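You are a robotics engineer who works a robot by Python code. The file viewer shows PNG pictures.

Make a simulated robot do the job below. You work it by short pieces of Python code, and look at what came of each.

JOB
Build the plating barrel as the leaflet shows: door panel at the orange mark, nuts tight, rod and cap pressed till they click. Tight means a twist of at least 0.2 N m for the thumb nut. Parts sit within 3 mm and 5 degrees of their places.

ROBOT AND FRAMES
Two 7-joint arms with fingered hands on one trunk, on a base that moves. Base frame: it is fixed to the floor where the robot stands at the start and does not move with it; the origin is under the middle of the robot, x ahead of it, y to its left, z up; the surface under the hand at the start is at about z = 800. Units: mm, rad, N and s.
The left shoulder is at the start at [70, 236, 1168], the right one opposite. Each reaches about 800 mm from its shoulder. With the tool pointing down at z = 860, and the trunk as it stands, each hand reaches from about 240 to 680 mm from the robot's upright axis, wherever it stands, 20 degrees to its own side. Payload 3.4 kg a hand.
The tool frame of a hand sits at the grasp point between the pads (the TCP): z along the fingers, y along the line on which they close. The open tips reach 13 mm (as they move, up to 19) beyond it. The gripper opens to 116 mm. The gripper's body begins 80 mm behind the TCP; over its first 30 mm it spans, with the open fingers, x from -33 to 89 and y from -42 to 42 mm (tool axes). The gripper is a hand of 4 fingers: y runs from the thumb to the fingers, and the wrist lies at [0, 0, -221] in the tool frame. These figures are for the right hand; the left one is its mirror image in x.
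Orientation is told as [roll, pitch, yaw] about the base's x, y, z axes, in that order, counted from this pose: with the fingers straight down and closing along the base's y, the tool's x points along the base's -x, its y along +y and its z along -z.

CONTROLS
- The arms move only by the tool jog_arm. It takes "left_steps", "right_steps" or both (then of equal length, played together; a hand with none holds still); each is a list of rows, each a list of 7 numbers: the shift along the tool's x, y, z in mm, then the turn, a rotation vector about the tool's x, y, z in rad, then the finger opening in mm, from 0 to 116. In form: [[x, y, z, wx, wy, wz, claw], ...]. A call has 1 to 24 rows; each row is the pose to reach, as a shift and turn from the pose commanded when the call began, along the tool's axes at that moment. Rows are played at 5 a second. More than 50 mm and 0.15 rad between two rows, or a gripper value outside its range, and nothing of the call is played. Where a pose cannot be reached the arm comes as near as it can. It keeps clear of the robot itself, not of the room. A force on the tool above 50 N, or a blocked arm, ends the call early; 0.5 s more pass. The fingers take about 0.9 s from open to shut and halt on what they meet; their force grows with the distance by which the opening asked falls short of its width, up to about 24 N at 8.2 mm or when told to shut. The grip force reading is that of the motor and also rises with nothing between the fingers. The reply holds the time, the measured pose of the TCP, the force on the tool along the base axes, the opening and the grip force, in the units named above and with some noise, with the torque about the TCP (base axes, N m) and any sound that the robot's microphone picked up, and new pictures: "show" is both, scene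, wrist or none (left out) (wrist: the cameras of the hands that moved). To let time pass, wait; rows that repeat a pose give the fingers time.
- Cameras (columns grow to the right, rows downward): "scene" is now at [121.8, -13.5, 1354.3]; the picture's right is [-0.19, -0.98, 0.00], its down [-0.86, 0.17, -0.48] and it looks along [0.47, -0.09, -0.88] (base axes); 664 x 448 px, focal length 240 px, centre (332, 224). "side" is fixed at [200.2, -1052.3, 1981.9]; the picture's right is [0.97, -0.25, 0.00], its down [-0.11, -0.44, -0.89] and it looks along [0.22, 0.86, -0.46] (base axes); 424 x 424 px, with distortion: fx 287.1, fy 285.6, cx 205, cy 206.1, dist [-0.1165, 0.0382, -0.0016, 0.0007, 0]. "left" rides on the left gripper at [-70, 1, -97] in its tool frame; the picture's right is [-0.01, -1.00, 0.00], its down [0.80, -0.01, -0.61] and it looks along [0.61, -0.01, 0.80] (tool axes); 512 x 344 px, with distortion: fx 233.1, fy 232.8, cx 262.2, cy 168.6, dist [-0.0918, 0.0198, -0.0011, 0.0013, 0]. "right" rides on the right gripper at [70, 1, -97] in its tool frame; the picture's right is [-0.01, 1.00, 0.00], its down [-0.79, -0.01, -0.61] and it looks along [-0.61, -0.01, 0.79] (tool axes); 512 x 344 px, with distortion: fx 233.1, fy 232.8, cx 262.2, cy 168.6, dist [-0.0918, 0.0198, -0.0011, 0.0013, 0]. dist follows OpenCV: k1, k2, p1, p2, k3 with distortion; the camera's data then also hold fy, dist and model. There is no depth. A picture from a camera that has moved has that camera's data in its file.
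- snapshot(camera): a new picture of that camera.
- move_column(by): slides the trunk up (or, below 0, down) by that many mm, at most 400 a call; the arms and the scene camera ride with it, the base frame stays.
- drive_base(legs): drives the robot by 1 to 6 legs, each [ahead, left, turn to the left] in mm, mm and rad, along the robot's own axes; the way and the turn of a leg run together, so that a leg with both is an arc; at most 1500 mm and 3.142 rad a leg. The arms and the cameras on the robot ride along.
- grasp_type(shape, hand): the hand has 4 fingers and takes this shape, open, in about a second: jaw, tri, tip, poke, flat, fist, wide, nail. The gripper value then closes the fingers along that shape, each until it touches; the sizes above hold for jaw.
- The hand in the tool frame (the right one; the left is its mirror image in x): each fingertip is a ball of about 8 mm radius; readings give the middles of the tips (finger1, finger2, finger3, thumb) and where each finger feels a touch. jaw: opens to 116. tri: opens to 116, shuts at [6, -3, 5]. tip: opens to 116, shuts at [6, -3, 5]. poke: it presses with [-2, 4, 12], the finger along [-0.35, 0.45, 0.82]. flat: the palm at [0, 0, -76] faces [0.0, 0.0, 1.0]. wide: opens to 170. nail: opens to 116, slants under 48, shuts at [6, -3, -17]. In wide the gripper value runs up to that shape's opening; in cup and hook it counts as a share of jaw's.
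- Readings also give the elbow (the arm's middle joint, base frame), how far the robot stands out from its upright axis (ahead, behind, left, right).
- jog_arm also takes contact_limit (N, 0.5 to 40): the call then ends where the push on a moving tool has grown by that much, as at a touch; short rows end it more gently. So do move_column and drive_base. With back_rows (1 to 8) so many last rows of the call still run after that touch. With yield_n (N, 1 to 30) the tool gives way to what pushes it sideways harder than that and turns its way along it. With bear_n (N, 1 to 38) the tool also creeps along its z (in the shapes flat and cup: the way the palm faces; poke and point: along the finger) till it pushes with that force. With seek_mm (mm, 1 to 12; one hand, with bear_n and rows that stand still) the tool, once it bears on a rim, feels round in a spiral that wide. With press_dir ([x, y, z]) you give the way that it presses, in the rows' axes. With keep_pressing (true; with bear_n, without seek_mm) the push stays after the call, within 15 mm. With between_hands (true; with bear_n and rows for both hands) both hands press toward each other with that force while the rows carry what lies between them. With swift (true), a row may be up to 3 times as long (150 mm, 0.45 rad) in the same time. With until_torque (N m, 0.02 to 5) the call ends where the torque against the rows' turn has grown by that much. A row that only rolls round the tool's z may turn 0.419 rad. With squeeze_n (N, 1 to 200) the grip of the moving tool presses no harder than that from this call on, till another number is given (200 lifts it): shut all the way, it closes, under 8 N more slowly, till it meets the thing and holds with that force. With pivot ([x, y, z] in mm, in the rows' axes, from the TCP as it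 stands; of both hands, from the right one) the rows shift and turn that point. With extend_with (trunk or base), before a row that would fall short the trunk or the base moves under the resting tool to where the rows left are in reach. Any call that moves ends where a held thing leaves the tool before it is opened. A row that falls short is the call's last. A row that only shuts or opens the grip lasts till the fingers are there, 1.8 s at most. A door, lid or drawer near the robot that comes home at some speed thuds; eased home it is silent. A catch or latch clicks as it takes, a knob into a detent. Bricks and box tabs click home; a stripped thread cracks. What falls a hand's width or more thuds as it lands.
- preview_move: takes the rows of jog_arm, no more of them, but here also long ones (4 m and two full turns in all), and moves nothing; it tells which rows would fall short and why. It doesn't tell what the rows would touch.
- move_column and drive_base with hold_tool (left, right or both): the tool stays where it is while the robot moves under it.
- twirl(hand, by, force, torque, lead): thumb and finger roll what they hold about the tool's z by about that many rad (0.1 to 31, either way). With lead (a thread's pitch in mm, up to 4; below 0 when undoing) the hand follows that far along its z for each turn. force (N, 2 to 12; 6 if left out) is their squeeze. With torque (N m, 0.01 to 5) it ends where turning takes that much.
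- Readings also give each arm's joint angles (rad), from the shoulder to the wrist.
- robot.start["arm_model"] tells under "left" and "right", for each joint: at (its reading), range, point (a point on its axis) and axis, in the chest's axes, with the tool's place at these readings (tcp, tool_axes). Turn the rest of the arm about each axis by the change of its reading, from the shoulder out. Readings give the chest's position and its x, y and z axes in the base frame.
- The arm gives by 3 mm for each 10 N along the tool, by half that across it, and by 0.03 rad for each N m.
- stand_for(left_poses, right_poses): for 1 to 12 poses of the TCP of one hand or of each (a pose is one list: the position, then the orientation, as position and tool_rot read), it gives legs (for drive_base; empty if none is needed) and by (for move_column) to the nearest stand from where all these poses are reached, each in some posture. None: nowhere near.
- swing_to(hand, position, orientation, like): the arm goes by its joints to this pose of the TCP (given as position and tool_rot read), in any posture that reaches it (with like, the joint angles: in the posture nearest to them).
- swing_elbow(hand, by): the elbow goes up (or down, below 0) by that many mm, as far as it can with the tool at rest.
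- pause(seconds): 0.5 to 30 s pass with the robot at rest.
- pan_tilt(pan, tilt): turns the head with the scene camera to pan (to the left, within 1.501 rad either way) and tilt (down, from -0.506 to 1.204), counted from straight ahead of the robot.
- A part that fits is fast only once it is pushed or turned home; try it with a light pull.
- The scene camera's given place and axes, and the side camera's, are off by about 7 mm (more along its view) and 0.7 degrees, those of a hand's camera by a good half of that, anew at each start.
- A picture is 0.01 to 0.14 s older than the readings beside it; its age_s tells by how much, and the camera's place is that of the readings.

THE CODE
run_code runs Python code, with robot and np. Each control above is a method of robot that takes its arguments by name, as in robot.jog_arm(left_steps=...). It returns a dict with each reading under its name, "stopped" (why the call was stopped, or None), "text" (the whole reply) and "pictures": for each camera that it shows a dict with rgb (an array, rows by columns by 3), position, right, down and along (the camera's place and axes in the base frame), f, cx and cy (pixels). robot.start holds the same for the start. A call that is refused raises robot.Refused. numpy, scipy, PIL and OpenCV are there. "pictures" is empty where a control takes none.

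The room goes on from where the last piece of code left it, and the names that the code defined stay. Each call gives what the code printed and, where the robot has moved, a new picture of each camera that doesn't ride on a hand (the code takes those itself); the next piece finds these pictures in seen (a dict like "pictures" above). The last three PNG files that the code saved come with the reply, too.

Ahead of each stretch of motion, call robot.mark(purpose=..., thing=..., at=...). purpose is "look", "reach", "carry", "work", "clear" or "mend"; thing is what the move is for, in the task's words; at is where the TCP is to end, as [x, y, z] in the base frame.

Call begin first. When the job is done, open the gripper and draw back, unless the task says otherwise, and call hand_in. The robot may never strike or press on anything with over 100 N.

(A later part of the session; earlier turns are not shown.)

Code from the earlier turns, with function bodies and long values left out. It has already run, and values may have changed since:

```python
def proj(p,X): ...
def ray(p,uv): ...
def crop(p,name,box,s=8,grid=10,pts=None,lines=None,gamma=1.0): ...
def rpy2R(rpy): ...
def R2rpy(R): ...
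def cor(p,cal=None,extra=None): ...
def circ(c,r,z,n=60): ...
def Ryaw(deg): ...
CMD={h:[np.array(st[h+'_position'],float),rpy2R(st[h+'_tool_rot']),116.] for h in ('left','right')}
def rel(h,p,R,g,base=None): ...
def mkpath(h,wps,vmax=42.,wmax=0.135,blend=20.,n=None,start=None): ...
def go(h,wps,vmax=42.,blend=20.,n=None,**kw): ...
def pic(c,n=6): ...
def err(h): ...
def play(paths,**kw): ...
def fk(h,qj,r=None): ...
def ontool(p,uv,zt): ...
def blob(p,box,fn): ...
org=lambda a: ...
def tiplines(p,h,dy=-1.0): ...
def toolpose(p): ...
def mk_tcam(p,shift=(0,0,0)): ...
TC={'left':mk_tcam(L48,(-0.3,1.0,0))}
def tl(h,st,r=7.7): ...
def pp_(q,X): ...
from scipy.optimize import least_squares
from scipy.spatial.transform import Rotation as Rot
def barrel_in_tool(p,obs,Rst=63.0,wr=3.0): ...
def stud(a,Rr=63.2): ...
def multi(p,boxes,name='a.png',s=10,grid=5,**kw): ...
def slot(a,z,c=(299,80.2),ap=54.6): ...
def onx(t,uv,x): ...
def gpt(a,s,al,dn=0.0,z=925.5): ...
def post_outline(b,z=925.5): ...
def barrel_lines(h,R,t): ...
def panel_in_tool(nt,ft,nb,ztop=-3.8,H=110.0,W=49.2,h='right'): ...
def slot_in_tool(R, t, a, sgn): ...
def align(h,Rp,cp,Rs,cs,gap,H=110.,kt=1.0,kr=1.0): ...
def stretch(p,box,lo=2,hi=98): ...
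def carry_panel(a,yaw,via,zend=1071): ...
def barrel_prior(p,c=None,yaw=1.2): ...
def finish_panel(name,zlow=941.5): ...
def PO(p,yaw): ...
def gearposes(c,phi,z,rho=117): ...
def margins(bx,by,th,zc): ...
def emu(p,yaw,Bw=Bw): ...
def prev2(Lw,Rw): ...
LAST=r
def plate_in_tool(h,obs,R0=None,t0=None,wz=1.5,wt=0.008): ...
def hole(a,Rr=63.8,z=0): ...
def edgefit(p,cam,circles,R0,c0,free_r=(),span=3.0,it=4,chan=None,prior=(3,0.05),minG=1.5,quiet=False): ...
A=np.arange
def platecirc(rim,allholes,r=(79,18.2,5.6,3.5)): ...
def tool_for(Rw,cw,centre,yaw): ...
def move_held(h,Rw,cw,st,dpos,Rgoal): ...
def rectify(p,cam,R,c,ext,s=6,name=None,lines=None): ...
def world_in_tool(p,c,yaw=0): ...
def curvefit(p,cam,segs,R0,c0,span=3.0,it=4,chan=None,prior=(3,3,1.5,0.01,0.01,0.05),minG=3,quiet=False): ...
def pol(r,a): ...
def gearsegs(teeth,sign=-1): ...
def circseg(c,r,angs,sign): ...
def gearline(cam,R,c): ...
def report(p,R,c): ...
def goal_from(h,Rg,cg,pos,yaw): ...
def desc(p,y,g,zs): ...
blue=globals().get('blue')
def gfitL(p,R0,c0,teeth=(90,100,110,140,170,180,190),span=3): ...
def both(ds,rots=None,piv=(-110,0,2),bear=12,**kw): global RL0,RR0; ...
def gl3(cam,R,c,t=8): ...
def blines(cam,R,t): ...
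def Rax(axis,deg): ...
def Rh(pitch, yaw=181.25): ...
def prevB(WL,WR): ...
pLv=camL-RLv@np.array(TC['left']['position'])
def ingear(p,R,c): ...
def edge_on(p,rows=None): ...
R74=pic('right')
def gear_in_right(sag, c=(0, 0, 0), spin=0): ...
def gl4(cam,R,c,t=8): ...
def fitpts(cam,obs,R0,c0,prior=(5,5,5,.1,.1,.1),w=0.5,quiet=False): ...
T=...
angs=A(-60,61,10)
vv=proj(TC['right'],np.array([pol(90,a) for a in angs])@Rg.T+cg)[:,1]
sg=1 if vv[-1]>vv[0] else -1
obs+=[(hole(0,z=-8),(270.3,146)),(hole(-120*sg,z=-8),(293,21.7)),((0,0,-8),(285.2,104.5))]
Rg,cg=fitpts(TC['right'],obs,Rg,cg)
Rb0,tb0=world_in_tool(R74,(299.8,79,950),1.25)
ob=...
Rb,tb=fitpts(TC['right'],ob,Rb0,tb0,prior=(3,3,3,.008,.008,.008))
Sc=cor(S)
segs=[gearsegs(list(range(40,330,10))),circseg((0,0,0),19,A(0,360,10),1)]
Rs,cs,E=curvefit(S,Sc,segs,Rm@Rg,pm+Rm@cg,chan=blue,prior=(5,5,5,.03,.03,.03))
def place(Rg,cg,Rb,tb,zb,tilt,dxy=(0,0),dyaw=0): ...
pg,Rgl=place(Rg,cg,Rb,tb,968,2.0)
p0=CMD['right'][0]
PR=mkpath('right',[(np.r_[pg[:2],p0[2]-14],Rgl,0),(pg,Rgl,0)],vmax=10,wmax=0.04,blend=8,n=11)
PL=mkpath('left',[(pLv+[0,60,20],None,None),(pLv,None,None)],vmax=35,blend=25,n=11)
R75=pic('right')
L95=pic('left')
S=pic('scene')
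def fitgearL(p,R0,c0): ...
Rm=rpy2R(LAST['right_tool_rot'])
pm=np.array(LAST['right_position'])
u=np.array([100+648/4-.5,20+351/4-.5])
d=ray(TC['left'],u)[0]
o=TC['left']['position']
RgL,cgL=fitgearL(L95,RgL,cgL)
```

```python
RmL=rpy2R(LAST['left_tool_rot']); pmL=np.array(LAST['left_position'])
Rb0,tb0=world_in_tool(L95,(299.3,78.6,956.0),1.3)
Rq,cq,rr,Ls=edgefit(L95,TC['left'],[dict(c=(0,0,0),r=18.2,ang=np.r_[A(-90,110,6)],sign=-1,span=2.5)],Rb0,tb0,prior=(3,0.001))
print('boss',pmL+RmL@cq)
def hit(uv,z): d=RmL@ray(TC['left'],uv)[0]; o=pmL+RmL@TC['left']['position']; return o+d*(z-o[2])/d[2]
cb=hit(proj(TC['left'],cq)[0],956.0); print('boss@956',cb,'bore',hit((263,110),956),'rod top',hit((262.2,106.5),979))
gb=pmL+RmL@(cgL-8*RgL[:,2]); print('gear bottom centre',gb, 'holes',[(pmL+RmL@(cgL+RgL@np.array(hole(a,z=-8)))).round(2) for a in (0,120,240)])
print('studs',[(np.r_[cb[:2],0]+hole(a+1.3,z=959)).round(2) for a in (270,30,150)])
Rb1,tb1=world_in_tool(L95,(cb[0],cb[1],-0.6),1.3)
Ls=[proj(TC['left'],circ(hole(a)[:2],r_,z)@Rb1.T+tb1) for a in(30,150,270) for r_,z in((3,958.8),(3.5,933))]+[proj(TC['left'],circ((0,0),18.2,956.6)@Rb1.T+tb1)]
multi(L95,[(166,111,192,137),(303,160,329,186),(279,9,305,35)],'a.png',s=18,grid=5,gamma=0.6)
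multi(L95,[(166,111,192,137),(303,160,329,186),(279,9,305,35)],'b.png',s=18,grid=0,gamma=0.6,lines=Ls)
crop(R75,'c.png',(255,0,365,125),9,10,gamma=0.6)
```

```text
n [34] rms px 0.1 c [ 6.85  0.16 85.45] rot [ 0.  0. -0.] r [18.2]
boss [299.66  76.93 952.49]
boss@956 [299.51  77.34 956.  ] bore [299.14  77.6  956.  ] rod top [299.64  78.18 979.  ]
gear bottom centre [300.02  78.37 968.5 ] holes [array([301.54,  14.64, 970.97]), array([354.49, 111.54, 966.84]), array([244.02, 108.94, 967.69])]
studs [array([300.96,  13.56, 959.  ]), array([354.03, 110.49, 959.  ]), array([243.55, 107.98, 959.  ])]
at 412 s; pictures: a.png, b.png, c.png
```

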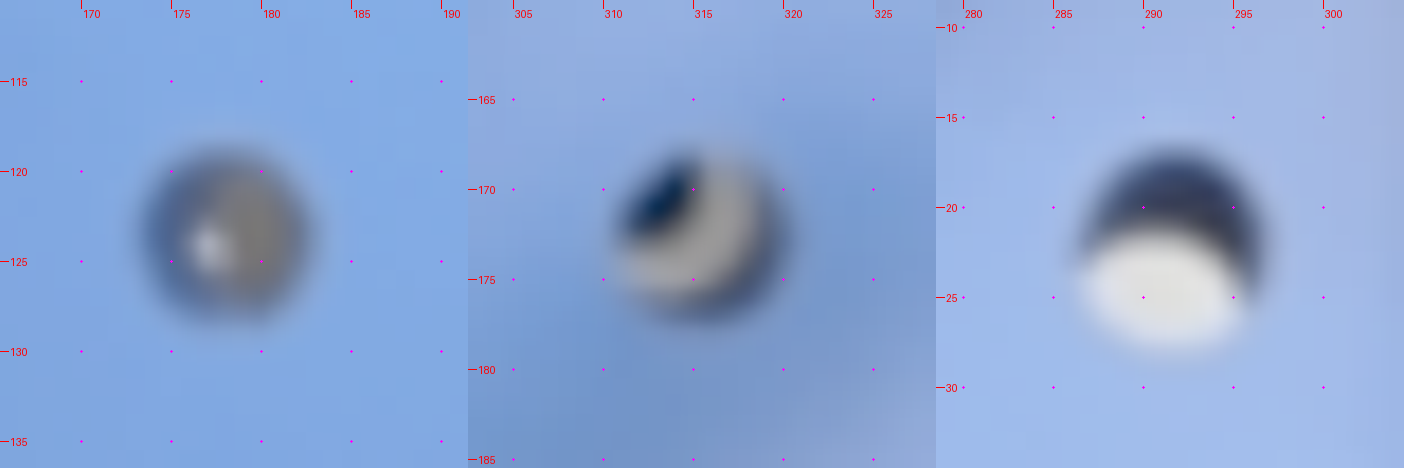

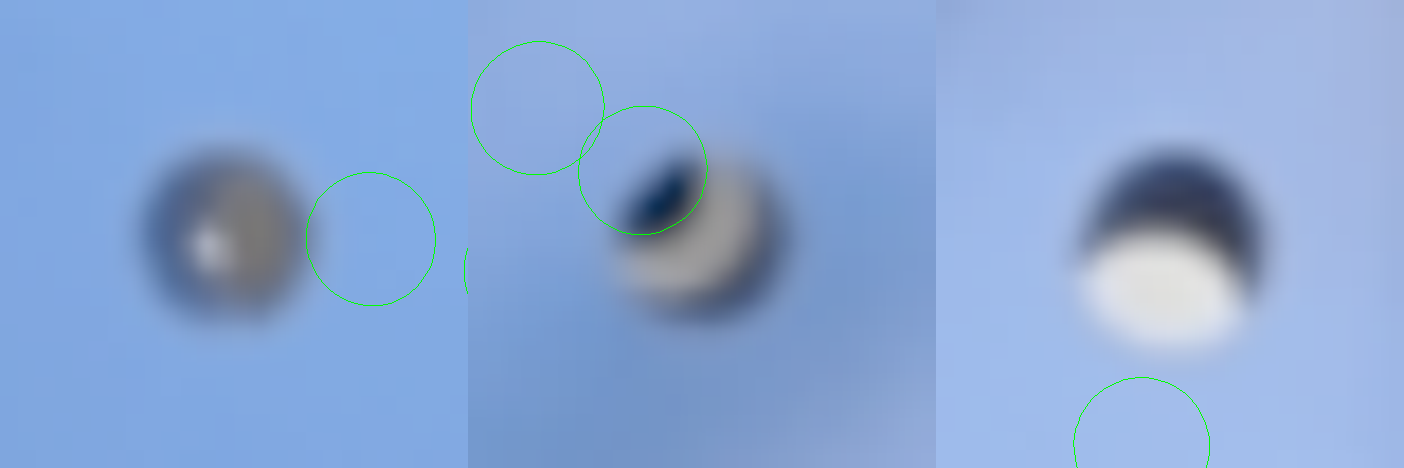

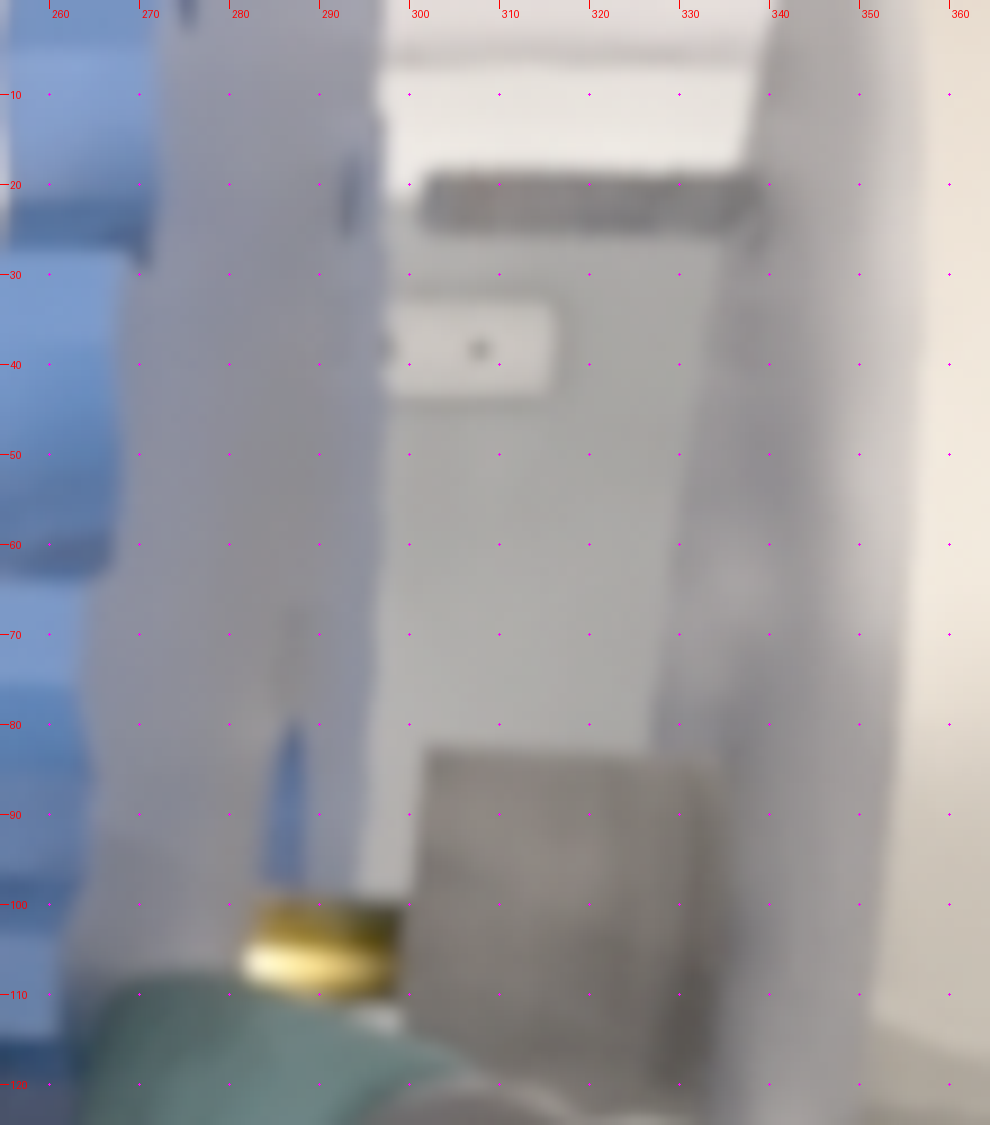

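```python
def chk(p,R0,c0):
    R,c=fitgearL(p,R0,c0); st=p['st']
    gb=pmL+RmL@(c-8*R[:,2]); Rw=RmL@R
    print('gear bottom',gb.round(2),'d',(gb[:2]-CBL).round(2),'normal',Rw[:,2].round(3),'yaw',(np.degrees(np.arctan2(Rw[1,0],Rw[0,0]))+90).round(2),'holes z',[(pmL+RmL@(c+R@np.array(hole(a,z=-8))))[2].round(1) for a in (0,120,240)])
    return R,c
CBL=np.array([299.45,77.5])
r=go('right',[(CMD['right'][0]+[-0.55,-0.85,-5],None,0)],vmax=2.5,contact_limit=2.5)
L96=pic('left'); R76=pic('right')
RgL,cgL=chk(L96,RgL,cgL+RmL.T@np.array([-.5,-.8,-5]))
multi(L96,[(166,111,192,137),(230,76,294,140),(303,160,329,186)],'a.png',s=12,grid=0,gamma=0.6,lines=Ls)
crop(R76,'c.png',(255,0,365,125),9,10,gamma=0.6)
```

```text
t 412.6 stopped: None
  right pos [303.4, 0.2, 970.0] rpy [-100.96   -0.97 -178.76] F [-0.2, 0.0, -1.3] T [-0.15, -0.01, 0.03] w 10.4 gf 23.9 
    tips [[18.8, 7.6, 1.9], [-19.1, 8.7, 2.6], [-18.8, -10.0, 3.3], [18.9, -10.2, 3.1]] 
    q [0.62, 1.093, -1.527, 1.248, 0.222, 1.471, -2.512] elb [126.1, -268.1, 1168.5]
  + right_touch : [[18.9, 2.9, 3.3], [-18.5, 2.7, 2.9], [-18.8, -5.4, 1.6], [19.2, -5.5, 2.1]]
  cmd [304.42  -0.67 968.51] [-101.01   -0.74 -178.43] err [-1.02  0.87  1.49] [-0.06  0.23 -0.33]
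n 212 of 236 med px 0.14 c [-2.39  1.06 68.7 ] drot [ 0.03 -0.13 -0.01]
gear bottom [300.3   77.26 963.62] d [ 0.85 -0.24] normal [0.01 0.04 1.  ] yaw 1.36 holes z [np.float64(966.2), np.float64(961.9), np.float64(962.7)]
at 413 s; pictures: scene, side, a.png, c.png
```

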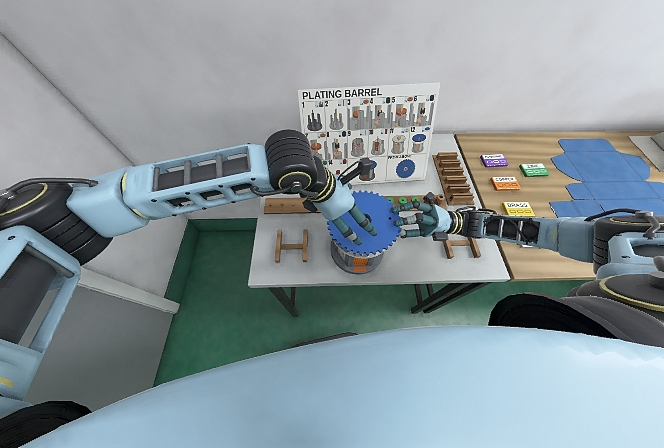

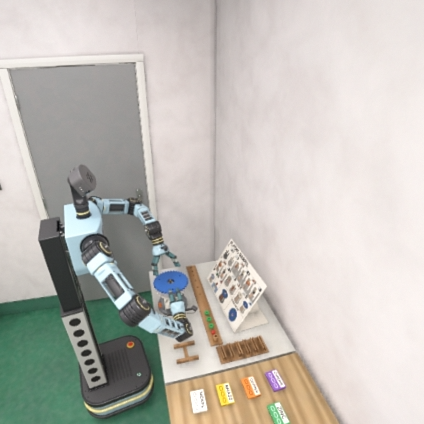

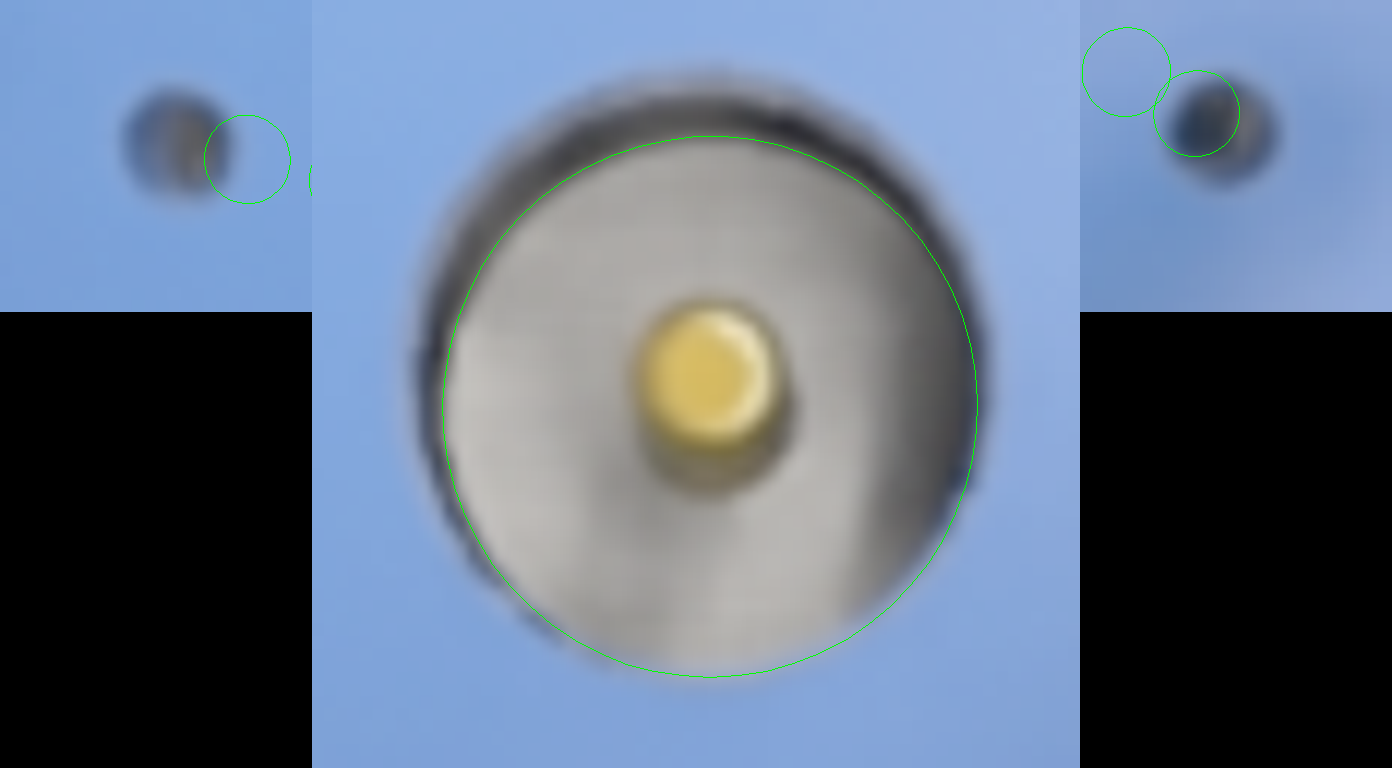

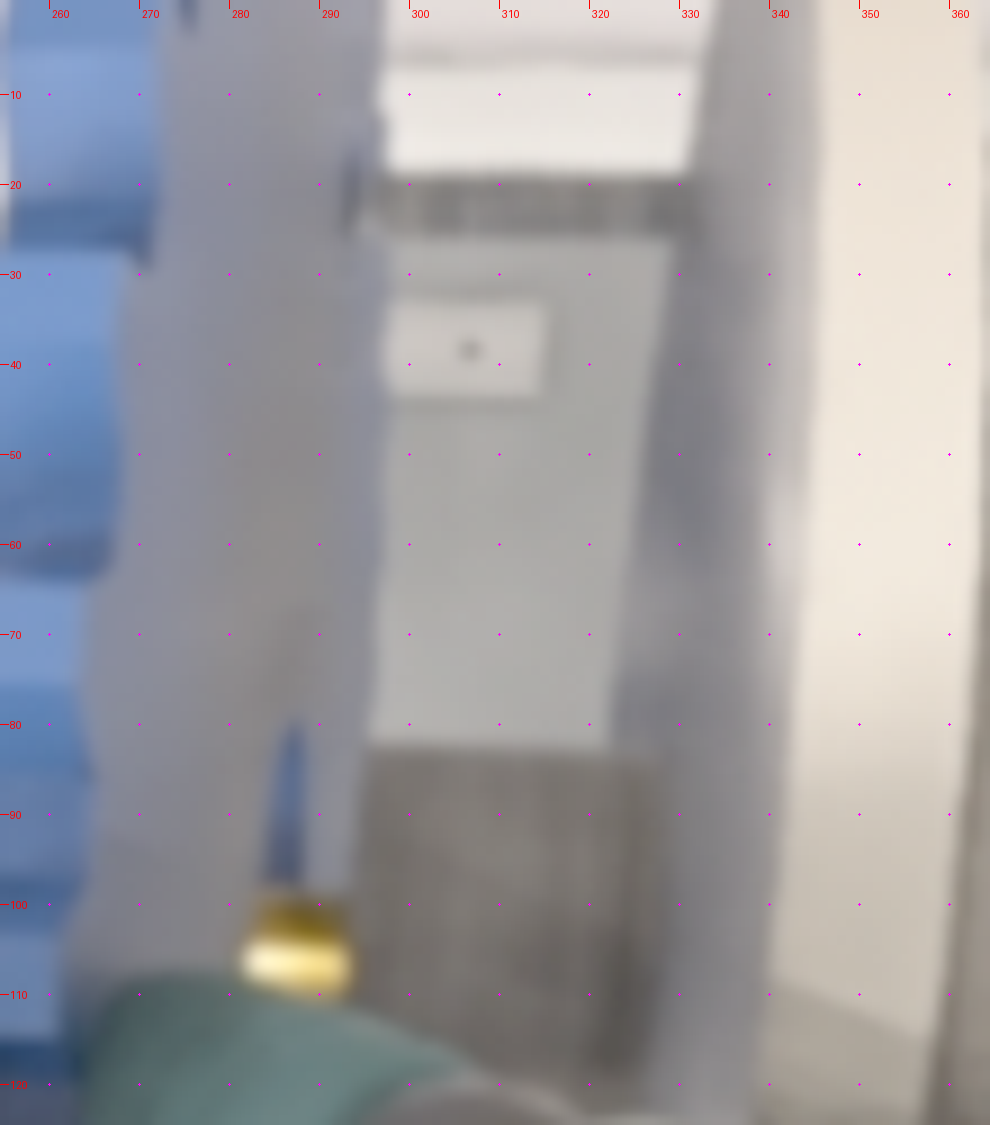

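```python
r=go('right',[(CMD['right'][0]+[-1.2,0.15,-0.6],None,0)],vmax=2.5,n=2)
L97=pic('left'); R77=pic('right')
RgL,cgL=chk(L97,RgL,cgL+RmL.T@np.array([-.8,0,-.5]))
multi(L97,[(166,111,192,137),(230,76,294,140),(303,160,329,186)],'a.png',s=12,grid=0,gamma=0.6,lines=Ls)
crop(R77,'c.png',(275,5,335,45),14,5,gamma=0.6)
```

```text
t 413.3 stopped: None
  right pos [300.2, 1.0, 968.8] rpy [-100.96   -0.97 -178.76] F [0.1, -0.1, -1.3] T [-0.16, 0.0, -0.01] w 10.4 gf 23.6 
    tips [[18.8, 7.6, 1.9], [-19.1, 8.7, 2.6], [-18.8, -10.0, 3.3], [18.9, -10.2, 3.1]] 
    q [0.616, 1.093, -1.527, 1.251, 0.222, 1.471, -2.513] elb [126.1, -268.1, 1168.5]
  + right_touch : [[19.0, 2.8, 3.5], [-18.5, 3.2, 2.9], [-19.6, -5.2, 1.4], [18.6, -5.6, 1.6]]
  cmd [303.22  -0.52 967.91] [-101.01   -0.74 -178.43] err [-3.02  1.52  0.89] [-0.06  0.23 -0.33]
n 212 of 236 med px 0.15 c [-1.76  0.44 69.01] drot [ 0.03  0.04 -0.02]
gear bottom [299.58  77.42 963.04] d [ 0.13 -0.08] normal [0.01 0.04 1.  ] yaw 1.34 holes z [np.float64(965.6), np.float64(961.4), np.float64(962.1)]
at 413 s; pictures: scene, side, a.png, c.png
```

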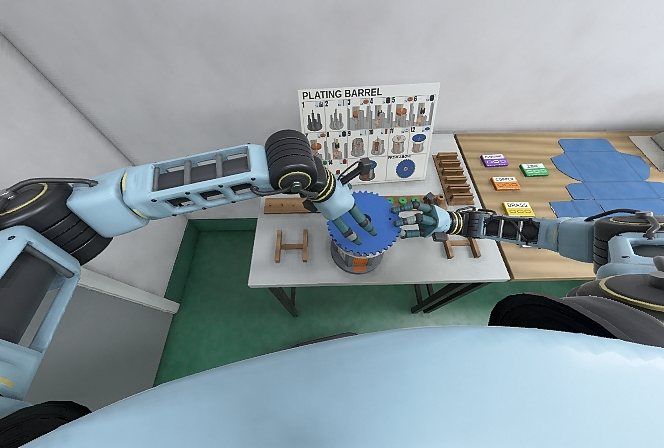

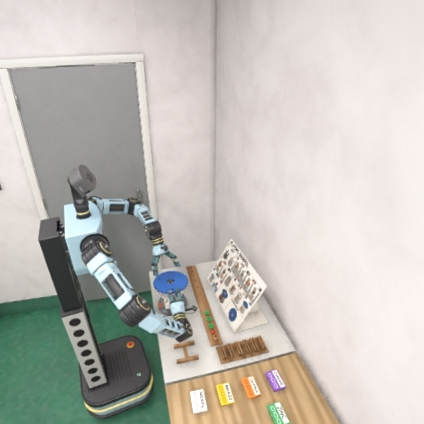

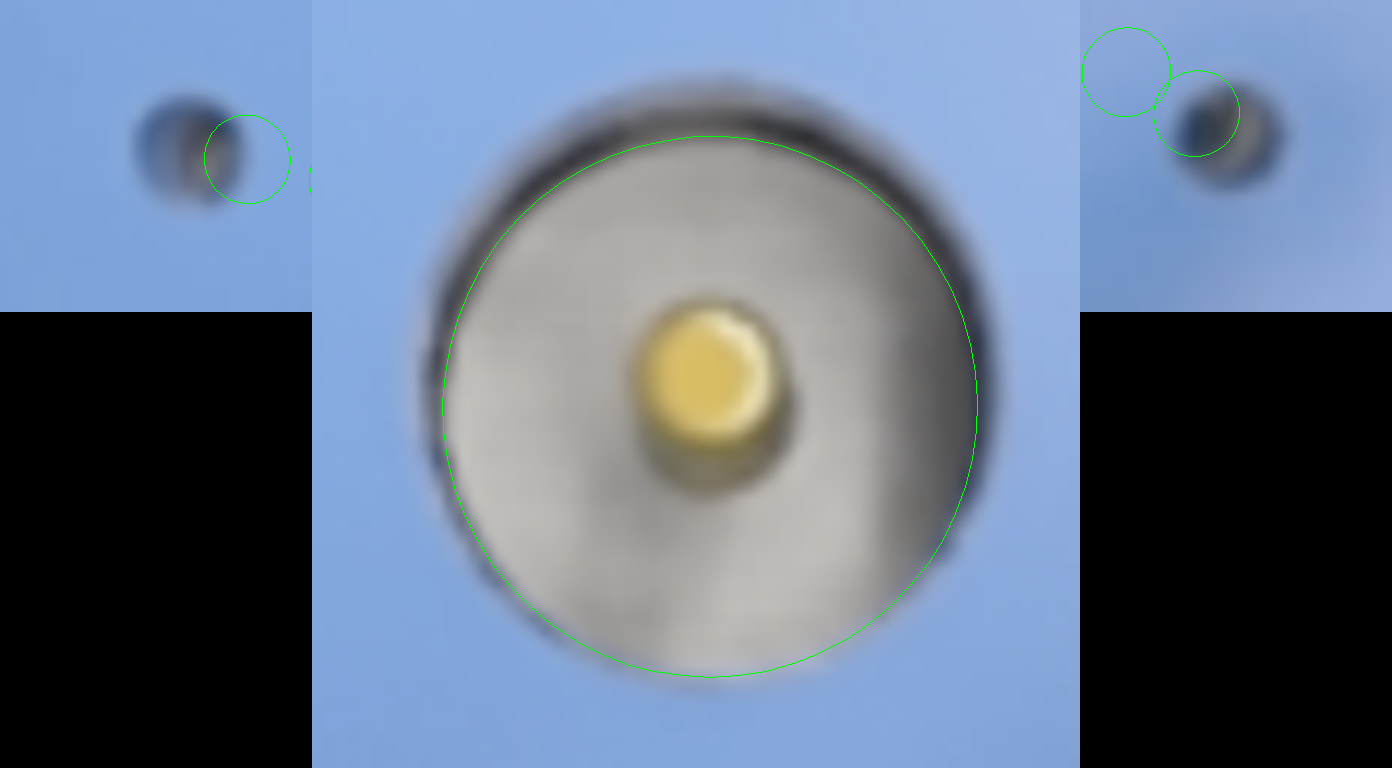

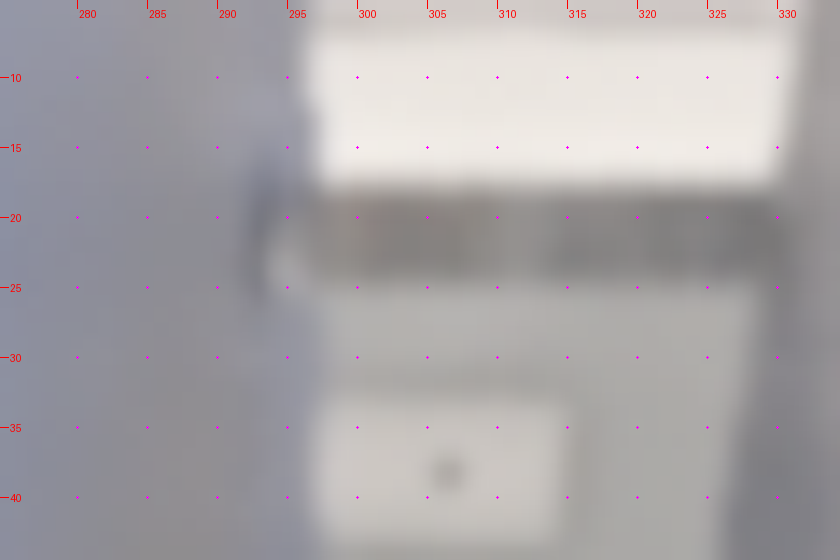

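```python
r=go('right',[(CMD['right'][0]+[-0.5,0.1,-13],None,0)],vmax=2.0,contact_limit=3)
L98=pic('left'); R78=pic('right')
RgL,cgL=chk(L98,RgL,cgL+RmL.T@np.array([0,0,LAST['right_position'][2]-968.9]))
crop(L98,'a.png',(150,0,350,200),6,0,gamma=0.7)
crop(R78,'c.png',(230,0,430,230),5,0,gamma=0.7,lines=gl4(TC['right'],Rg,cg)[1:])
```

```text
t 416.1 stopped: stopped in row 9 (right hand): the force on the tool changed by as much as was asked; the commanded pose now lies on the row's line, as far along as the tool got
  right pos [301.6, -0.4, 956.7] rpy [-100.84   -1.03 -178.76] F [-1.1, -0.2, -0.2] T [-0.2, -0.05, -0.03] w 10.6 gf 24.6 
    tips [[18.8, 7.6, 1.9], [-19.1, 8.7, 2.6], [-18.8, -10.0, 3.3], [18.9, -10.2, 3.1]] 
    q [0.602, 1.051, -1.525, 1.187, 0.218, 1.494, -2.524] elb [128.2, -261.2, 1158.3]
  + right_touch : [[19.3, 4.5, 2.9], [-18.8, 4.2, 2.5], [-18.2, -4.7, 2.5], [18.6, -5.4, 2.4]]
  + stopped in row 9 (right hand) : the force on the tool changed by as much as was asked; the commanded pose now lies on the row's line, as far along as the tool got
  cmd [301.6  -0.4 956.7] [-100.84   -1.03 -178.76] err [0. 0. 0.] [0. 0. 0.]
n 227 of 236 med px 0.13 c [ 4.42  0.01 79.46] drot [0.16 0.37 0.02]
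gear bottom [299.18  77.45 950.89] d [-0.27 -0.05] normal [0.   0.03 1.  ] yaw 1.35 holes z [np.float64(953.1), np.float64(949.6), np.float64(950.0)]
at 416 s; pictures: scene, side, a.png, c.png
```

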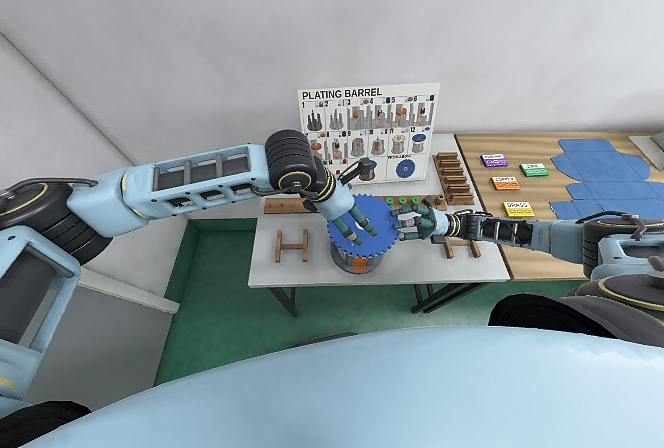

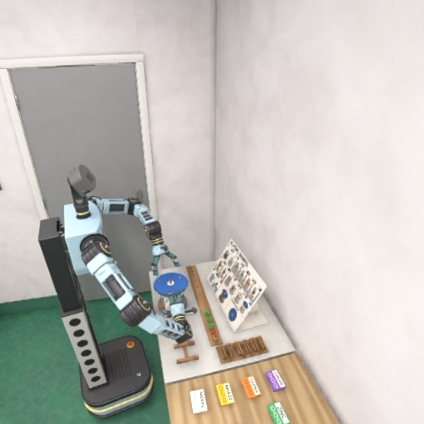

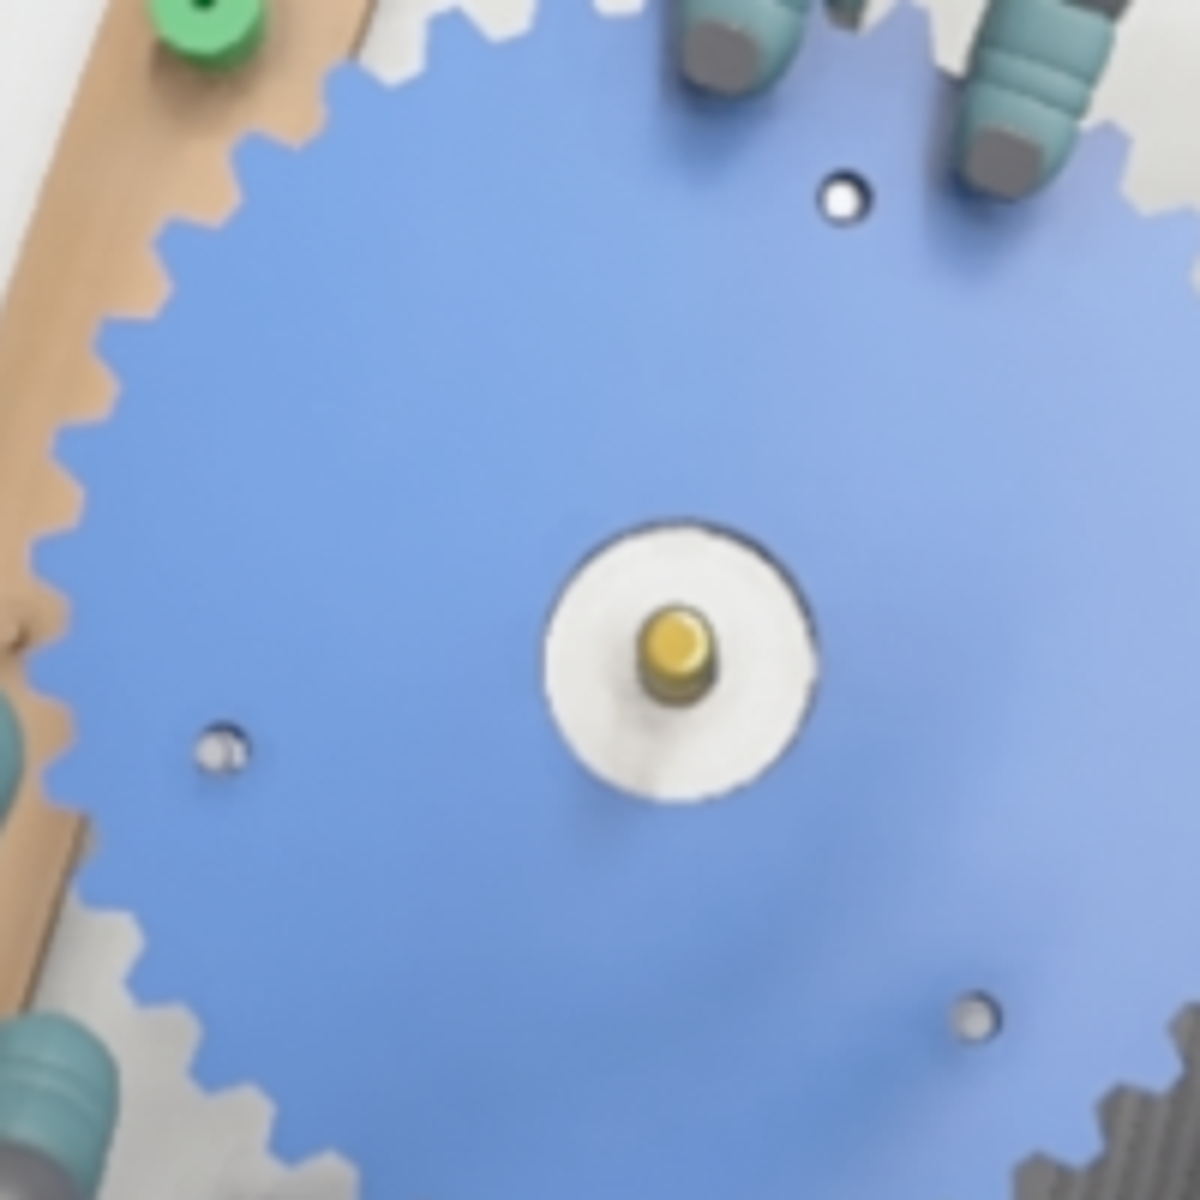

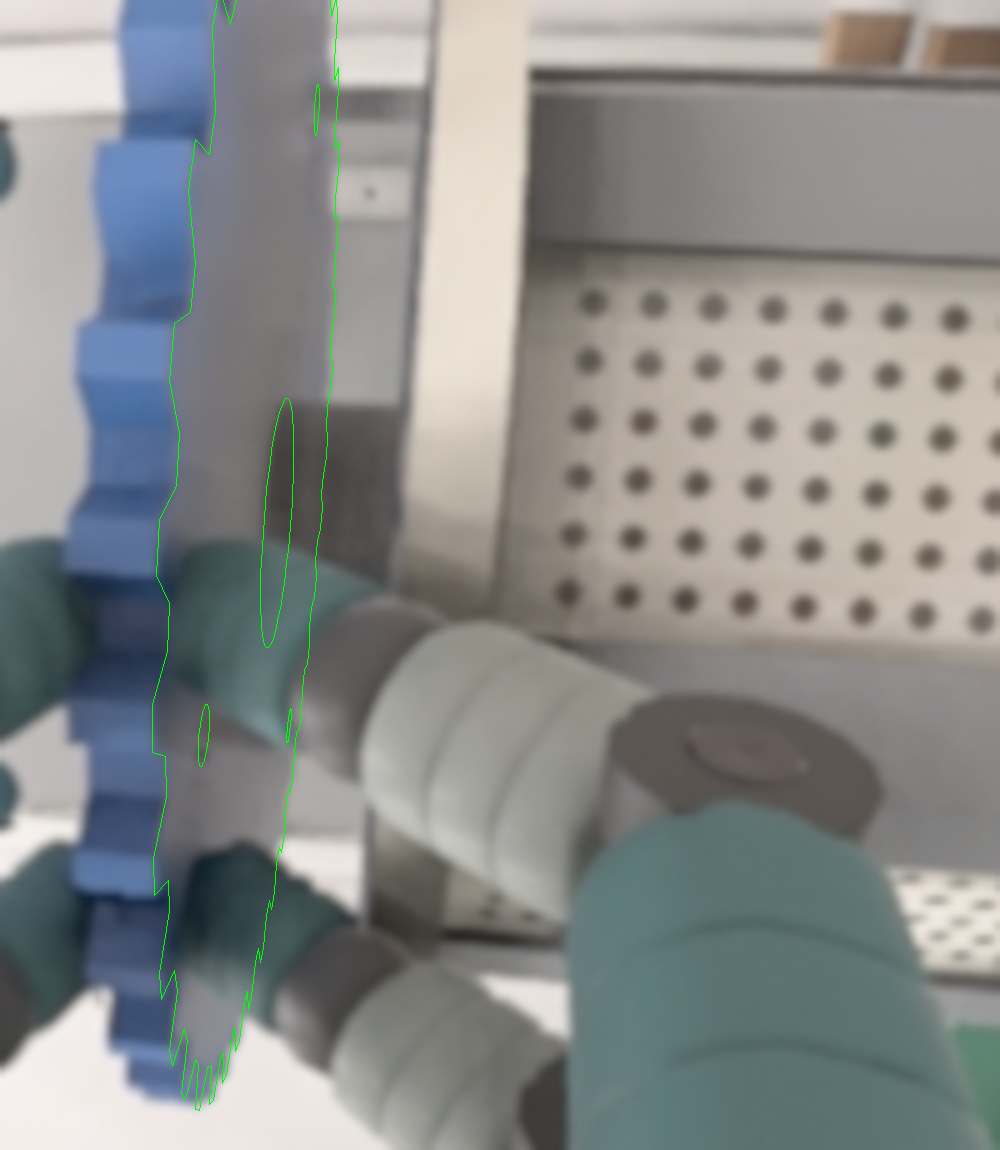

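```python
p0=CMD['right'][0].copy(); R0_=CMD['right'][1].copy()
seq=[((0,-0.5,0.8),6),((0,-2.5,2.3),11),((0,-4.5,1.0),12),((0.1,-7,-1.5),12),((0.2,-10,-4.5),12),((0.3,-13,-8),12),((0.3,-16,-11.5),13),((0.4,-20,-14.5),14),((0.5,-26,-16),16),((0.6,-34,-16),18)]
r=play({'right':[(p0+np.array(d),R0_,g) for d,g in seq]},contact_limit=7)
L99=pic('left'); R79=pic('right')
try: RgL,cgL=chk(L99,Rax(RmL.T@[1,0,0],1.7)@RgL,cgL+RmL.T@np.array([0,0,-18]))
except Exception as e: print(e)
crop(L99,'a.png',(100,0,420,240),4,0,gamma=0.8,lines=gl3(TC['left'],RgL,cgL)[:1])
crop(R79,'c.png',(130,0,430,230),4,0,gamma=0.7)
```

```text
t 418.8 stopped: None
  right pos [300.6, -33.8, 939.9] rpy [-101.13   -0.92 -178.65] F [0.1, 0.1, -0.2] T [0.01, -0.01, -0.04] w 18.7 gf 0.0 
    tips [[18.6, 15.8, 4.0], [-18.6, 16.4, 3.8], [-19.0, -15.5, 3.5], [18.6, -15.3, 3.7]] 
    q [0.567, 0.998, -1.515, 0.997, 0.213, 1.641, -2.52] elb [124.0, -252.2, 1145.9]
n 219 of 236 med px 0.12 c [14.18  0.28 94.35] drot [-0.07  0.07 -0.08]
gear bottom [299.11  78.73 933.12] d [-0.34  1.23] normal [0. 0. 1.] yaw 1.27 holes z [np.float64(933.3), np.float64(932.8), np.float64(933.3)]
at 419 s; pictures: scene, side, a.png, c.png
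```

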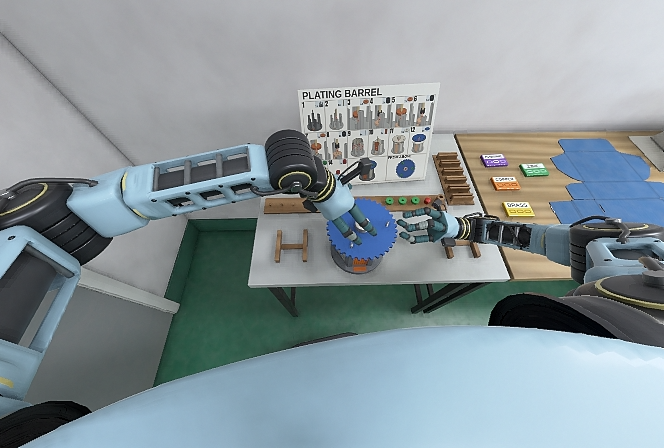

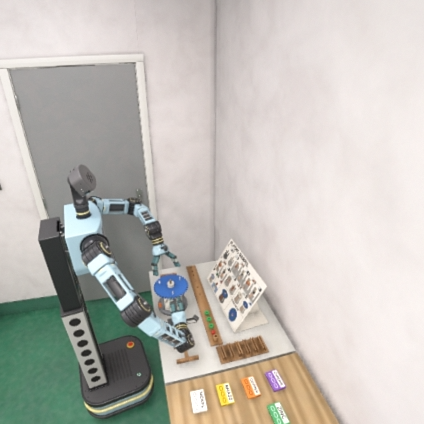

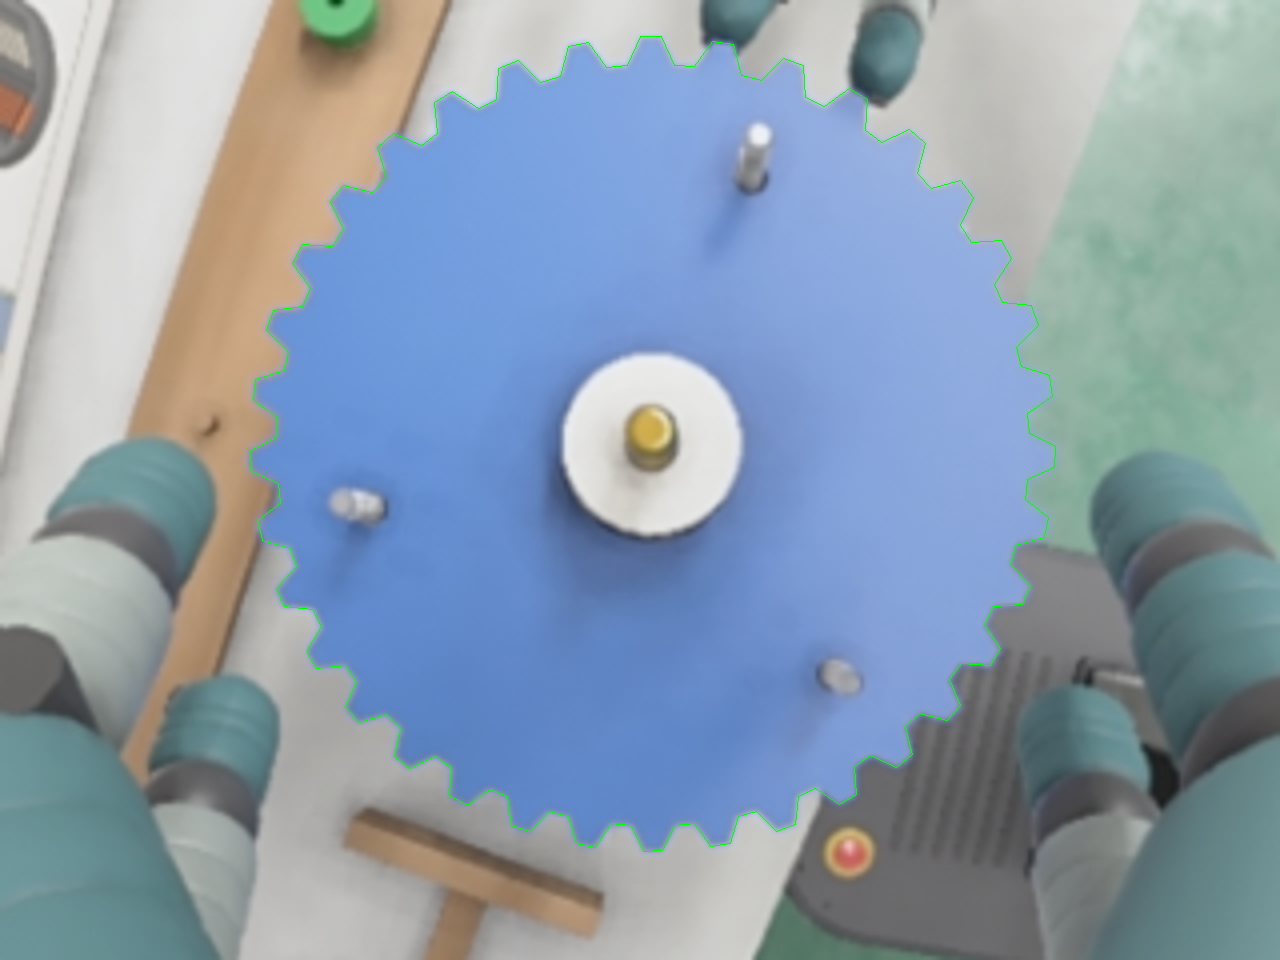

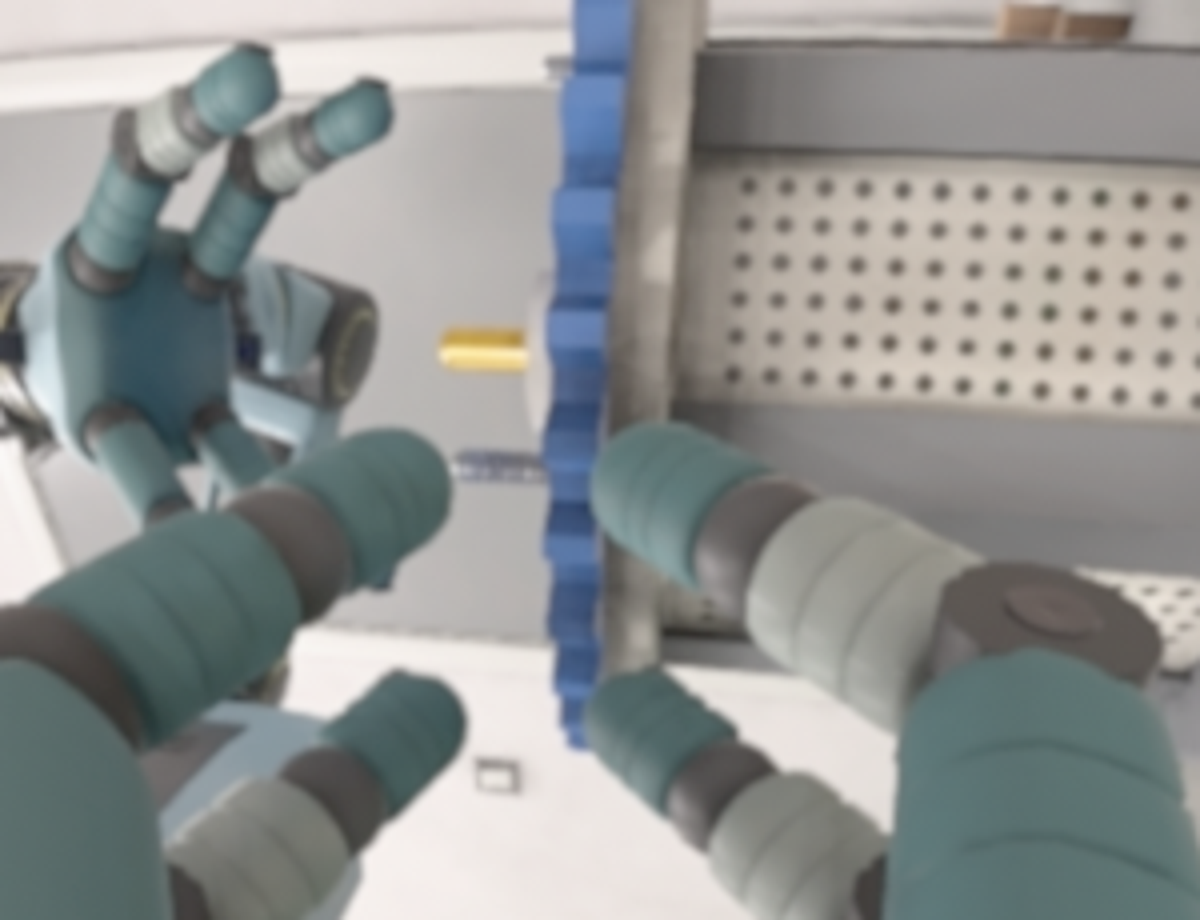

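```python
def Rs_(pitch,spin): return Rh(pitch,181.25)@Rax([0,0,1],-spin)
NUT=[np.array([460.1,y]) for y in(-39.8,-82.7,-125.5)]
RLw=Ryaw(-75)@Rax([0,1,0],-62); pLw=np.array([285,300,1040.])
PR=mkpath('right',[((322,-62,955),Rs_(80,0),20),((385,-72,950),Rs_(42,20),22),((445,-50,915),Rs_(8,75),22),((460,-40,868),Ryaw(270),22)],vmax=35,wmax=0.135,blend=20)
PL=mkpath('left',[(pLw,RLw,110)],vmax=30,n=12)
print(len(PR))
PLx=PL+[PL[-1]]*(len(PR)-len(PL))
print(robot.preview_move(left_steps=[[float(v) for v in rel('left',*x)] for x in PLx],right_steps=[[float(v) for v in rel('right',*x)] for x in PR])['text'])
for p,R,g in PR[::2]:
    K=np.array([[sx*19,sy*50,-33] for sx in(1,-1) for sy in(1,-1)]+[[sx*19,sy*19,5] for sx in(1,-1) for sy in(1,-1)]+[[89,0,-97],[-60,0,-100]])@R.T+p
    print(p.round(0),np.linalg.norm(K[:,:2]-[299,79],axis=1).min().round(0),K[:,2].min().round(0))
```

```text
21
every row is in reach
left fingertips at the last pose, as now bent (base frame): [[347.0, 306.0, 1055.0], [343.0, 323.0, 1021.0], [221.0, 290.0, 1021.0], [226.0, 273.0, 1054.0]]
right fingertips at the last pose, as now bent (base frame): [[477.0, -19.0, 864.0], [477.0, -57.0, 864.0], [444.0, -57.0, 864.0], [444.0, -19.0, 864.0]]
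[304. -36. 942.] 109.0 887.0
[315. -53. 950.] 126.0 902.0
[334. -64. 954.] 135.0 915.0
[357. -68. 952.] 140.0 924.0
[380. -71. 950.] 150.0 930.0
[396. -68. 943.] 152.0 924.0
[411. -63. 935.] 147.0 918.0
[425. -57. 927.] 144.0 913.0
[440. -52. 918.] 144.0 908.0
[454. -44. 887.] 147.0 880.0
[460. -40. 868.] 149.0 863.0
at 419 s; pictures: scene, side
```

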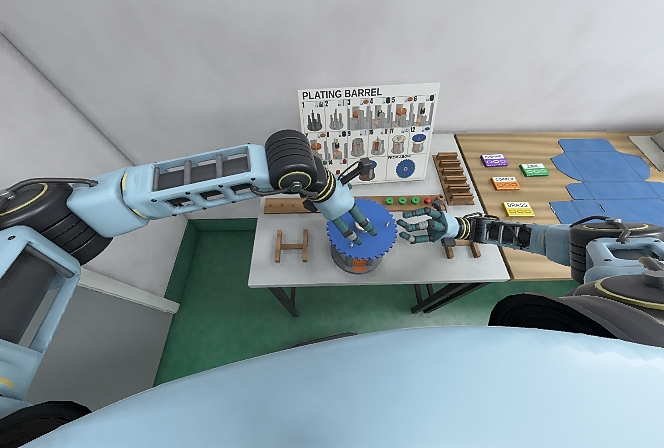

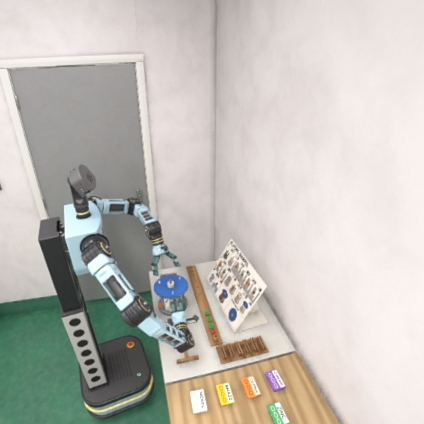

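```python
robot.mark(purpose='reach',thing='green thumb nut',at=[460.,-40.,824.])
r=play({'left':PL,'right':PR})
R80=pic('right'); L100=pic('left')
crop(R80,'a.png',(130,0,390,200),5,10)
crop(L100,'b.png',(0,0,512,344),2,0)
```

```text
t 424.1 stopped: None
  left pos [280.9, 300.9, 1040.7] rpy [  0.17 -62.11 -75.17] F [-0.3, -0.7, -0.1] T [-0.02, -0.03, 0.02] w 109.3 gf 0.0 
    tips [[-19.1, 63.0, 4.8], [19.0, 62.7, 4.6], [18.8, -63.4, 5.6], [-18.8, -62.9, 5.3]] 
    q [0.812, 1.115, -1.183, 2.009, -1.025, 0.684, -2.742] elb [-20.5, 658.3, 1199.3]
  right pos [460.6, -39.3, 868.8] rpy [  0.34   0.11 -89.9 ] F [-0.4, 0.0, 0.8] T [0.01, 0.01, 0.02] w 23.1 gf 0.1 
    tips [[19.4, 19.2, 5.2], [-18.9, 19.2, 5.6], [-19.4, -18.5, 4.1], [19.5, -19.1, 4.1]] 
    q [1.267, 0.782, -1.745, 1.248, -1.667, 1.126, -2.454] elb [226.8, -189.5, 1223.2]
at 424 s; pictures: scene, side, a.png, b.png
```

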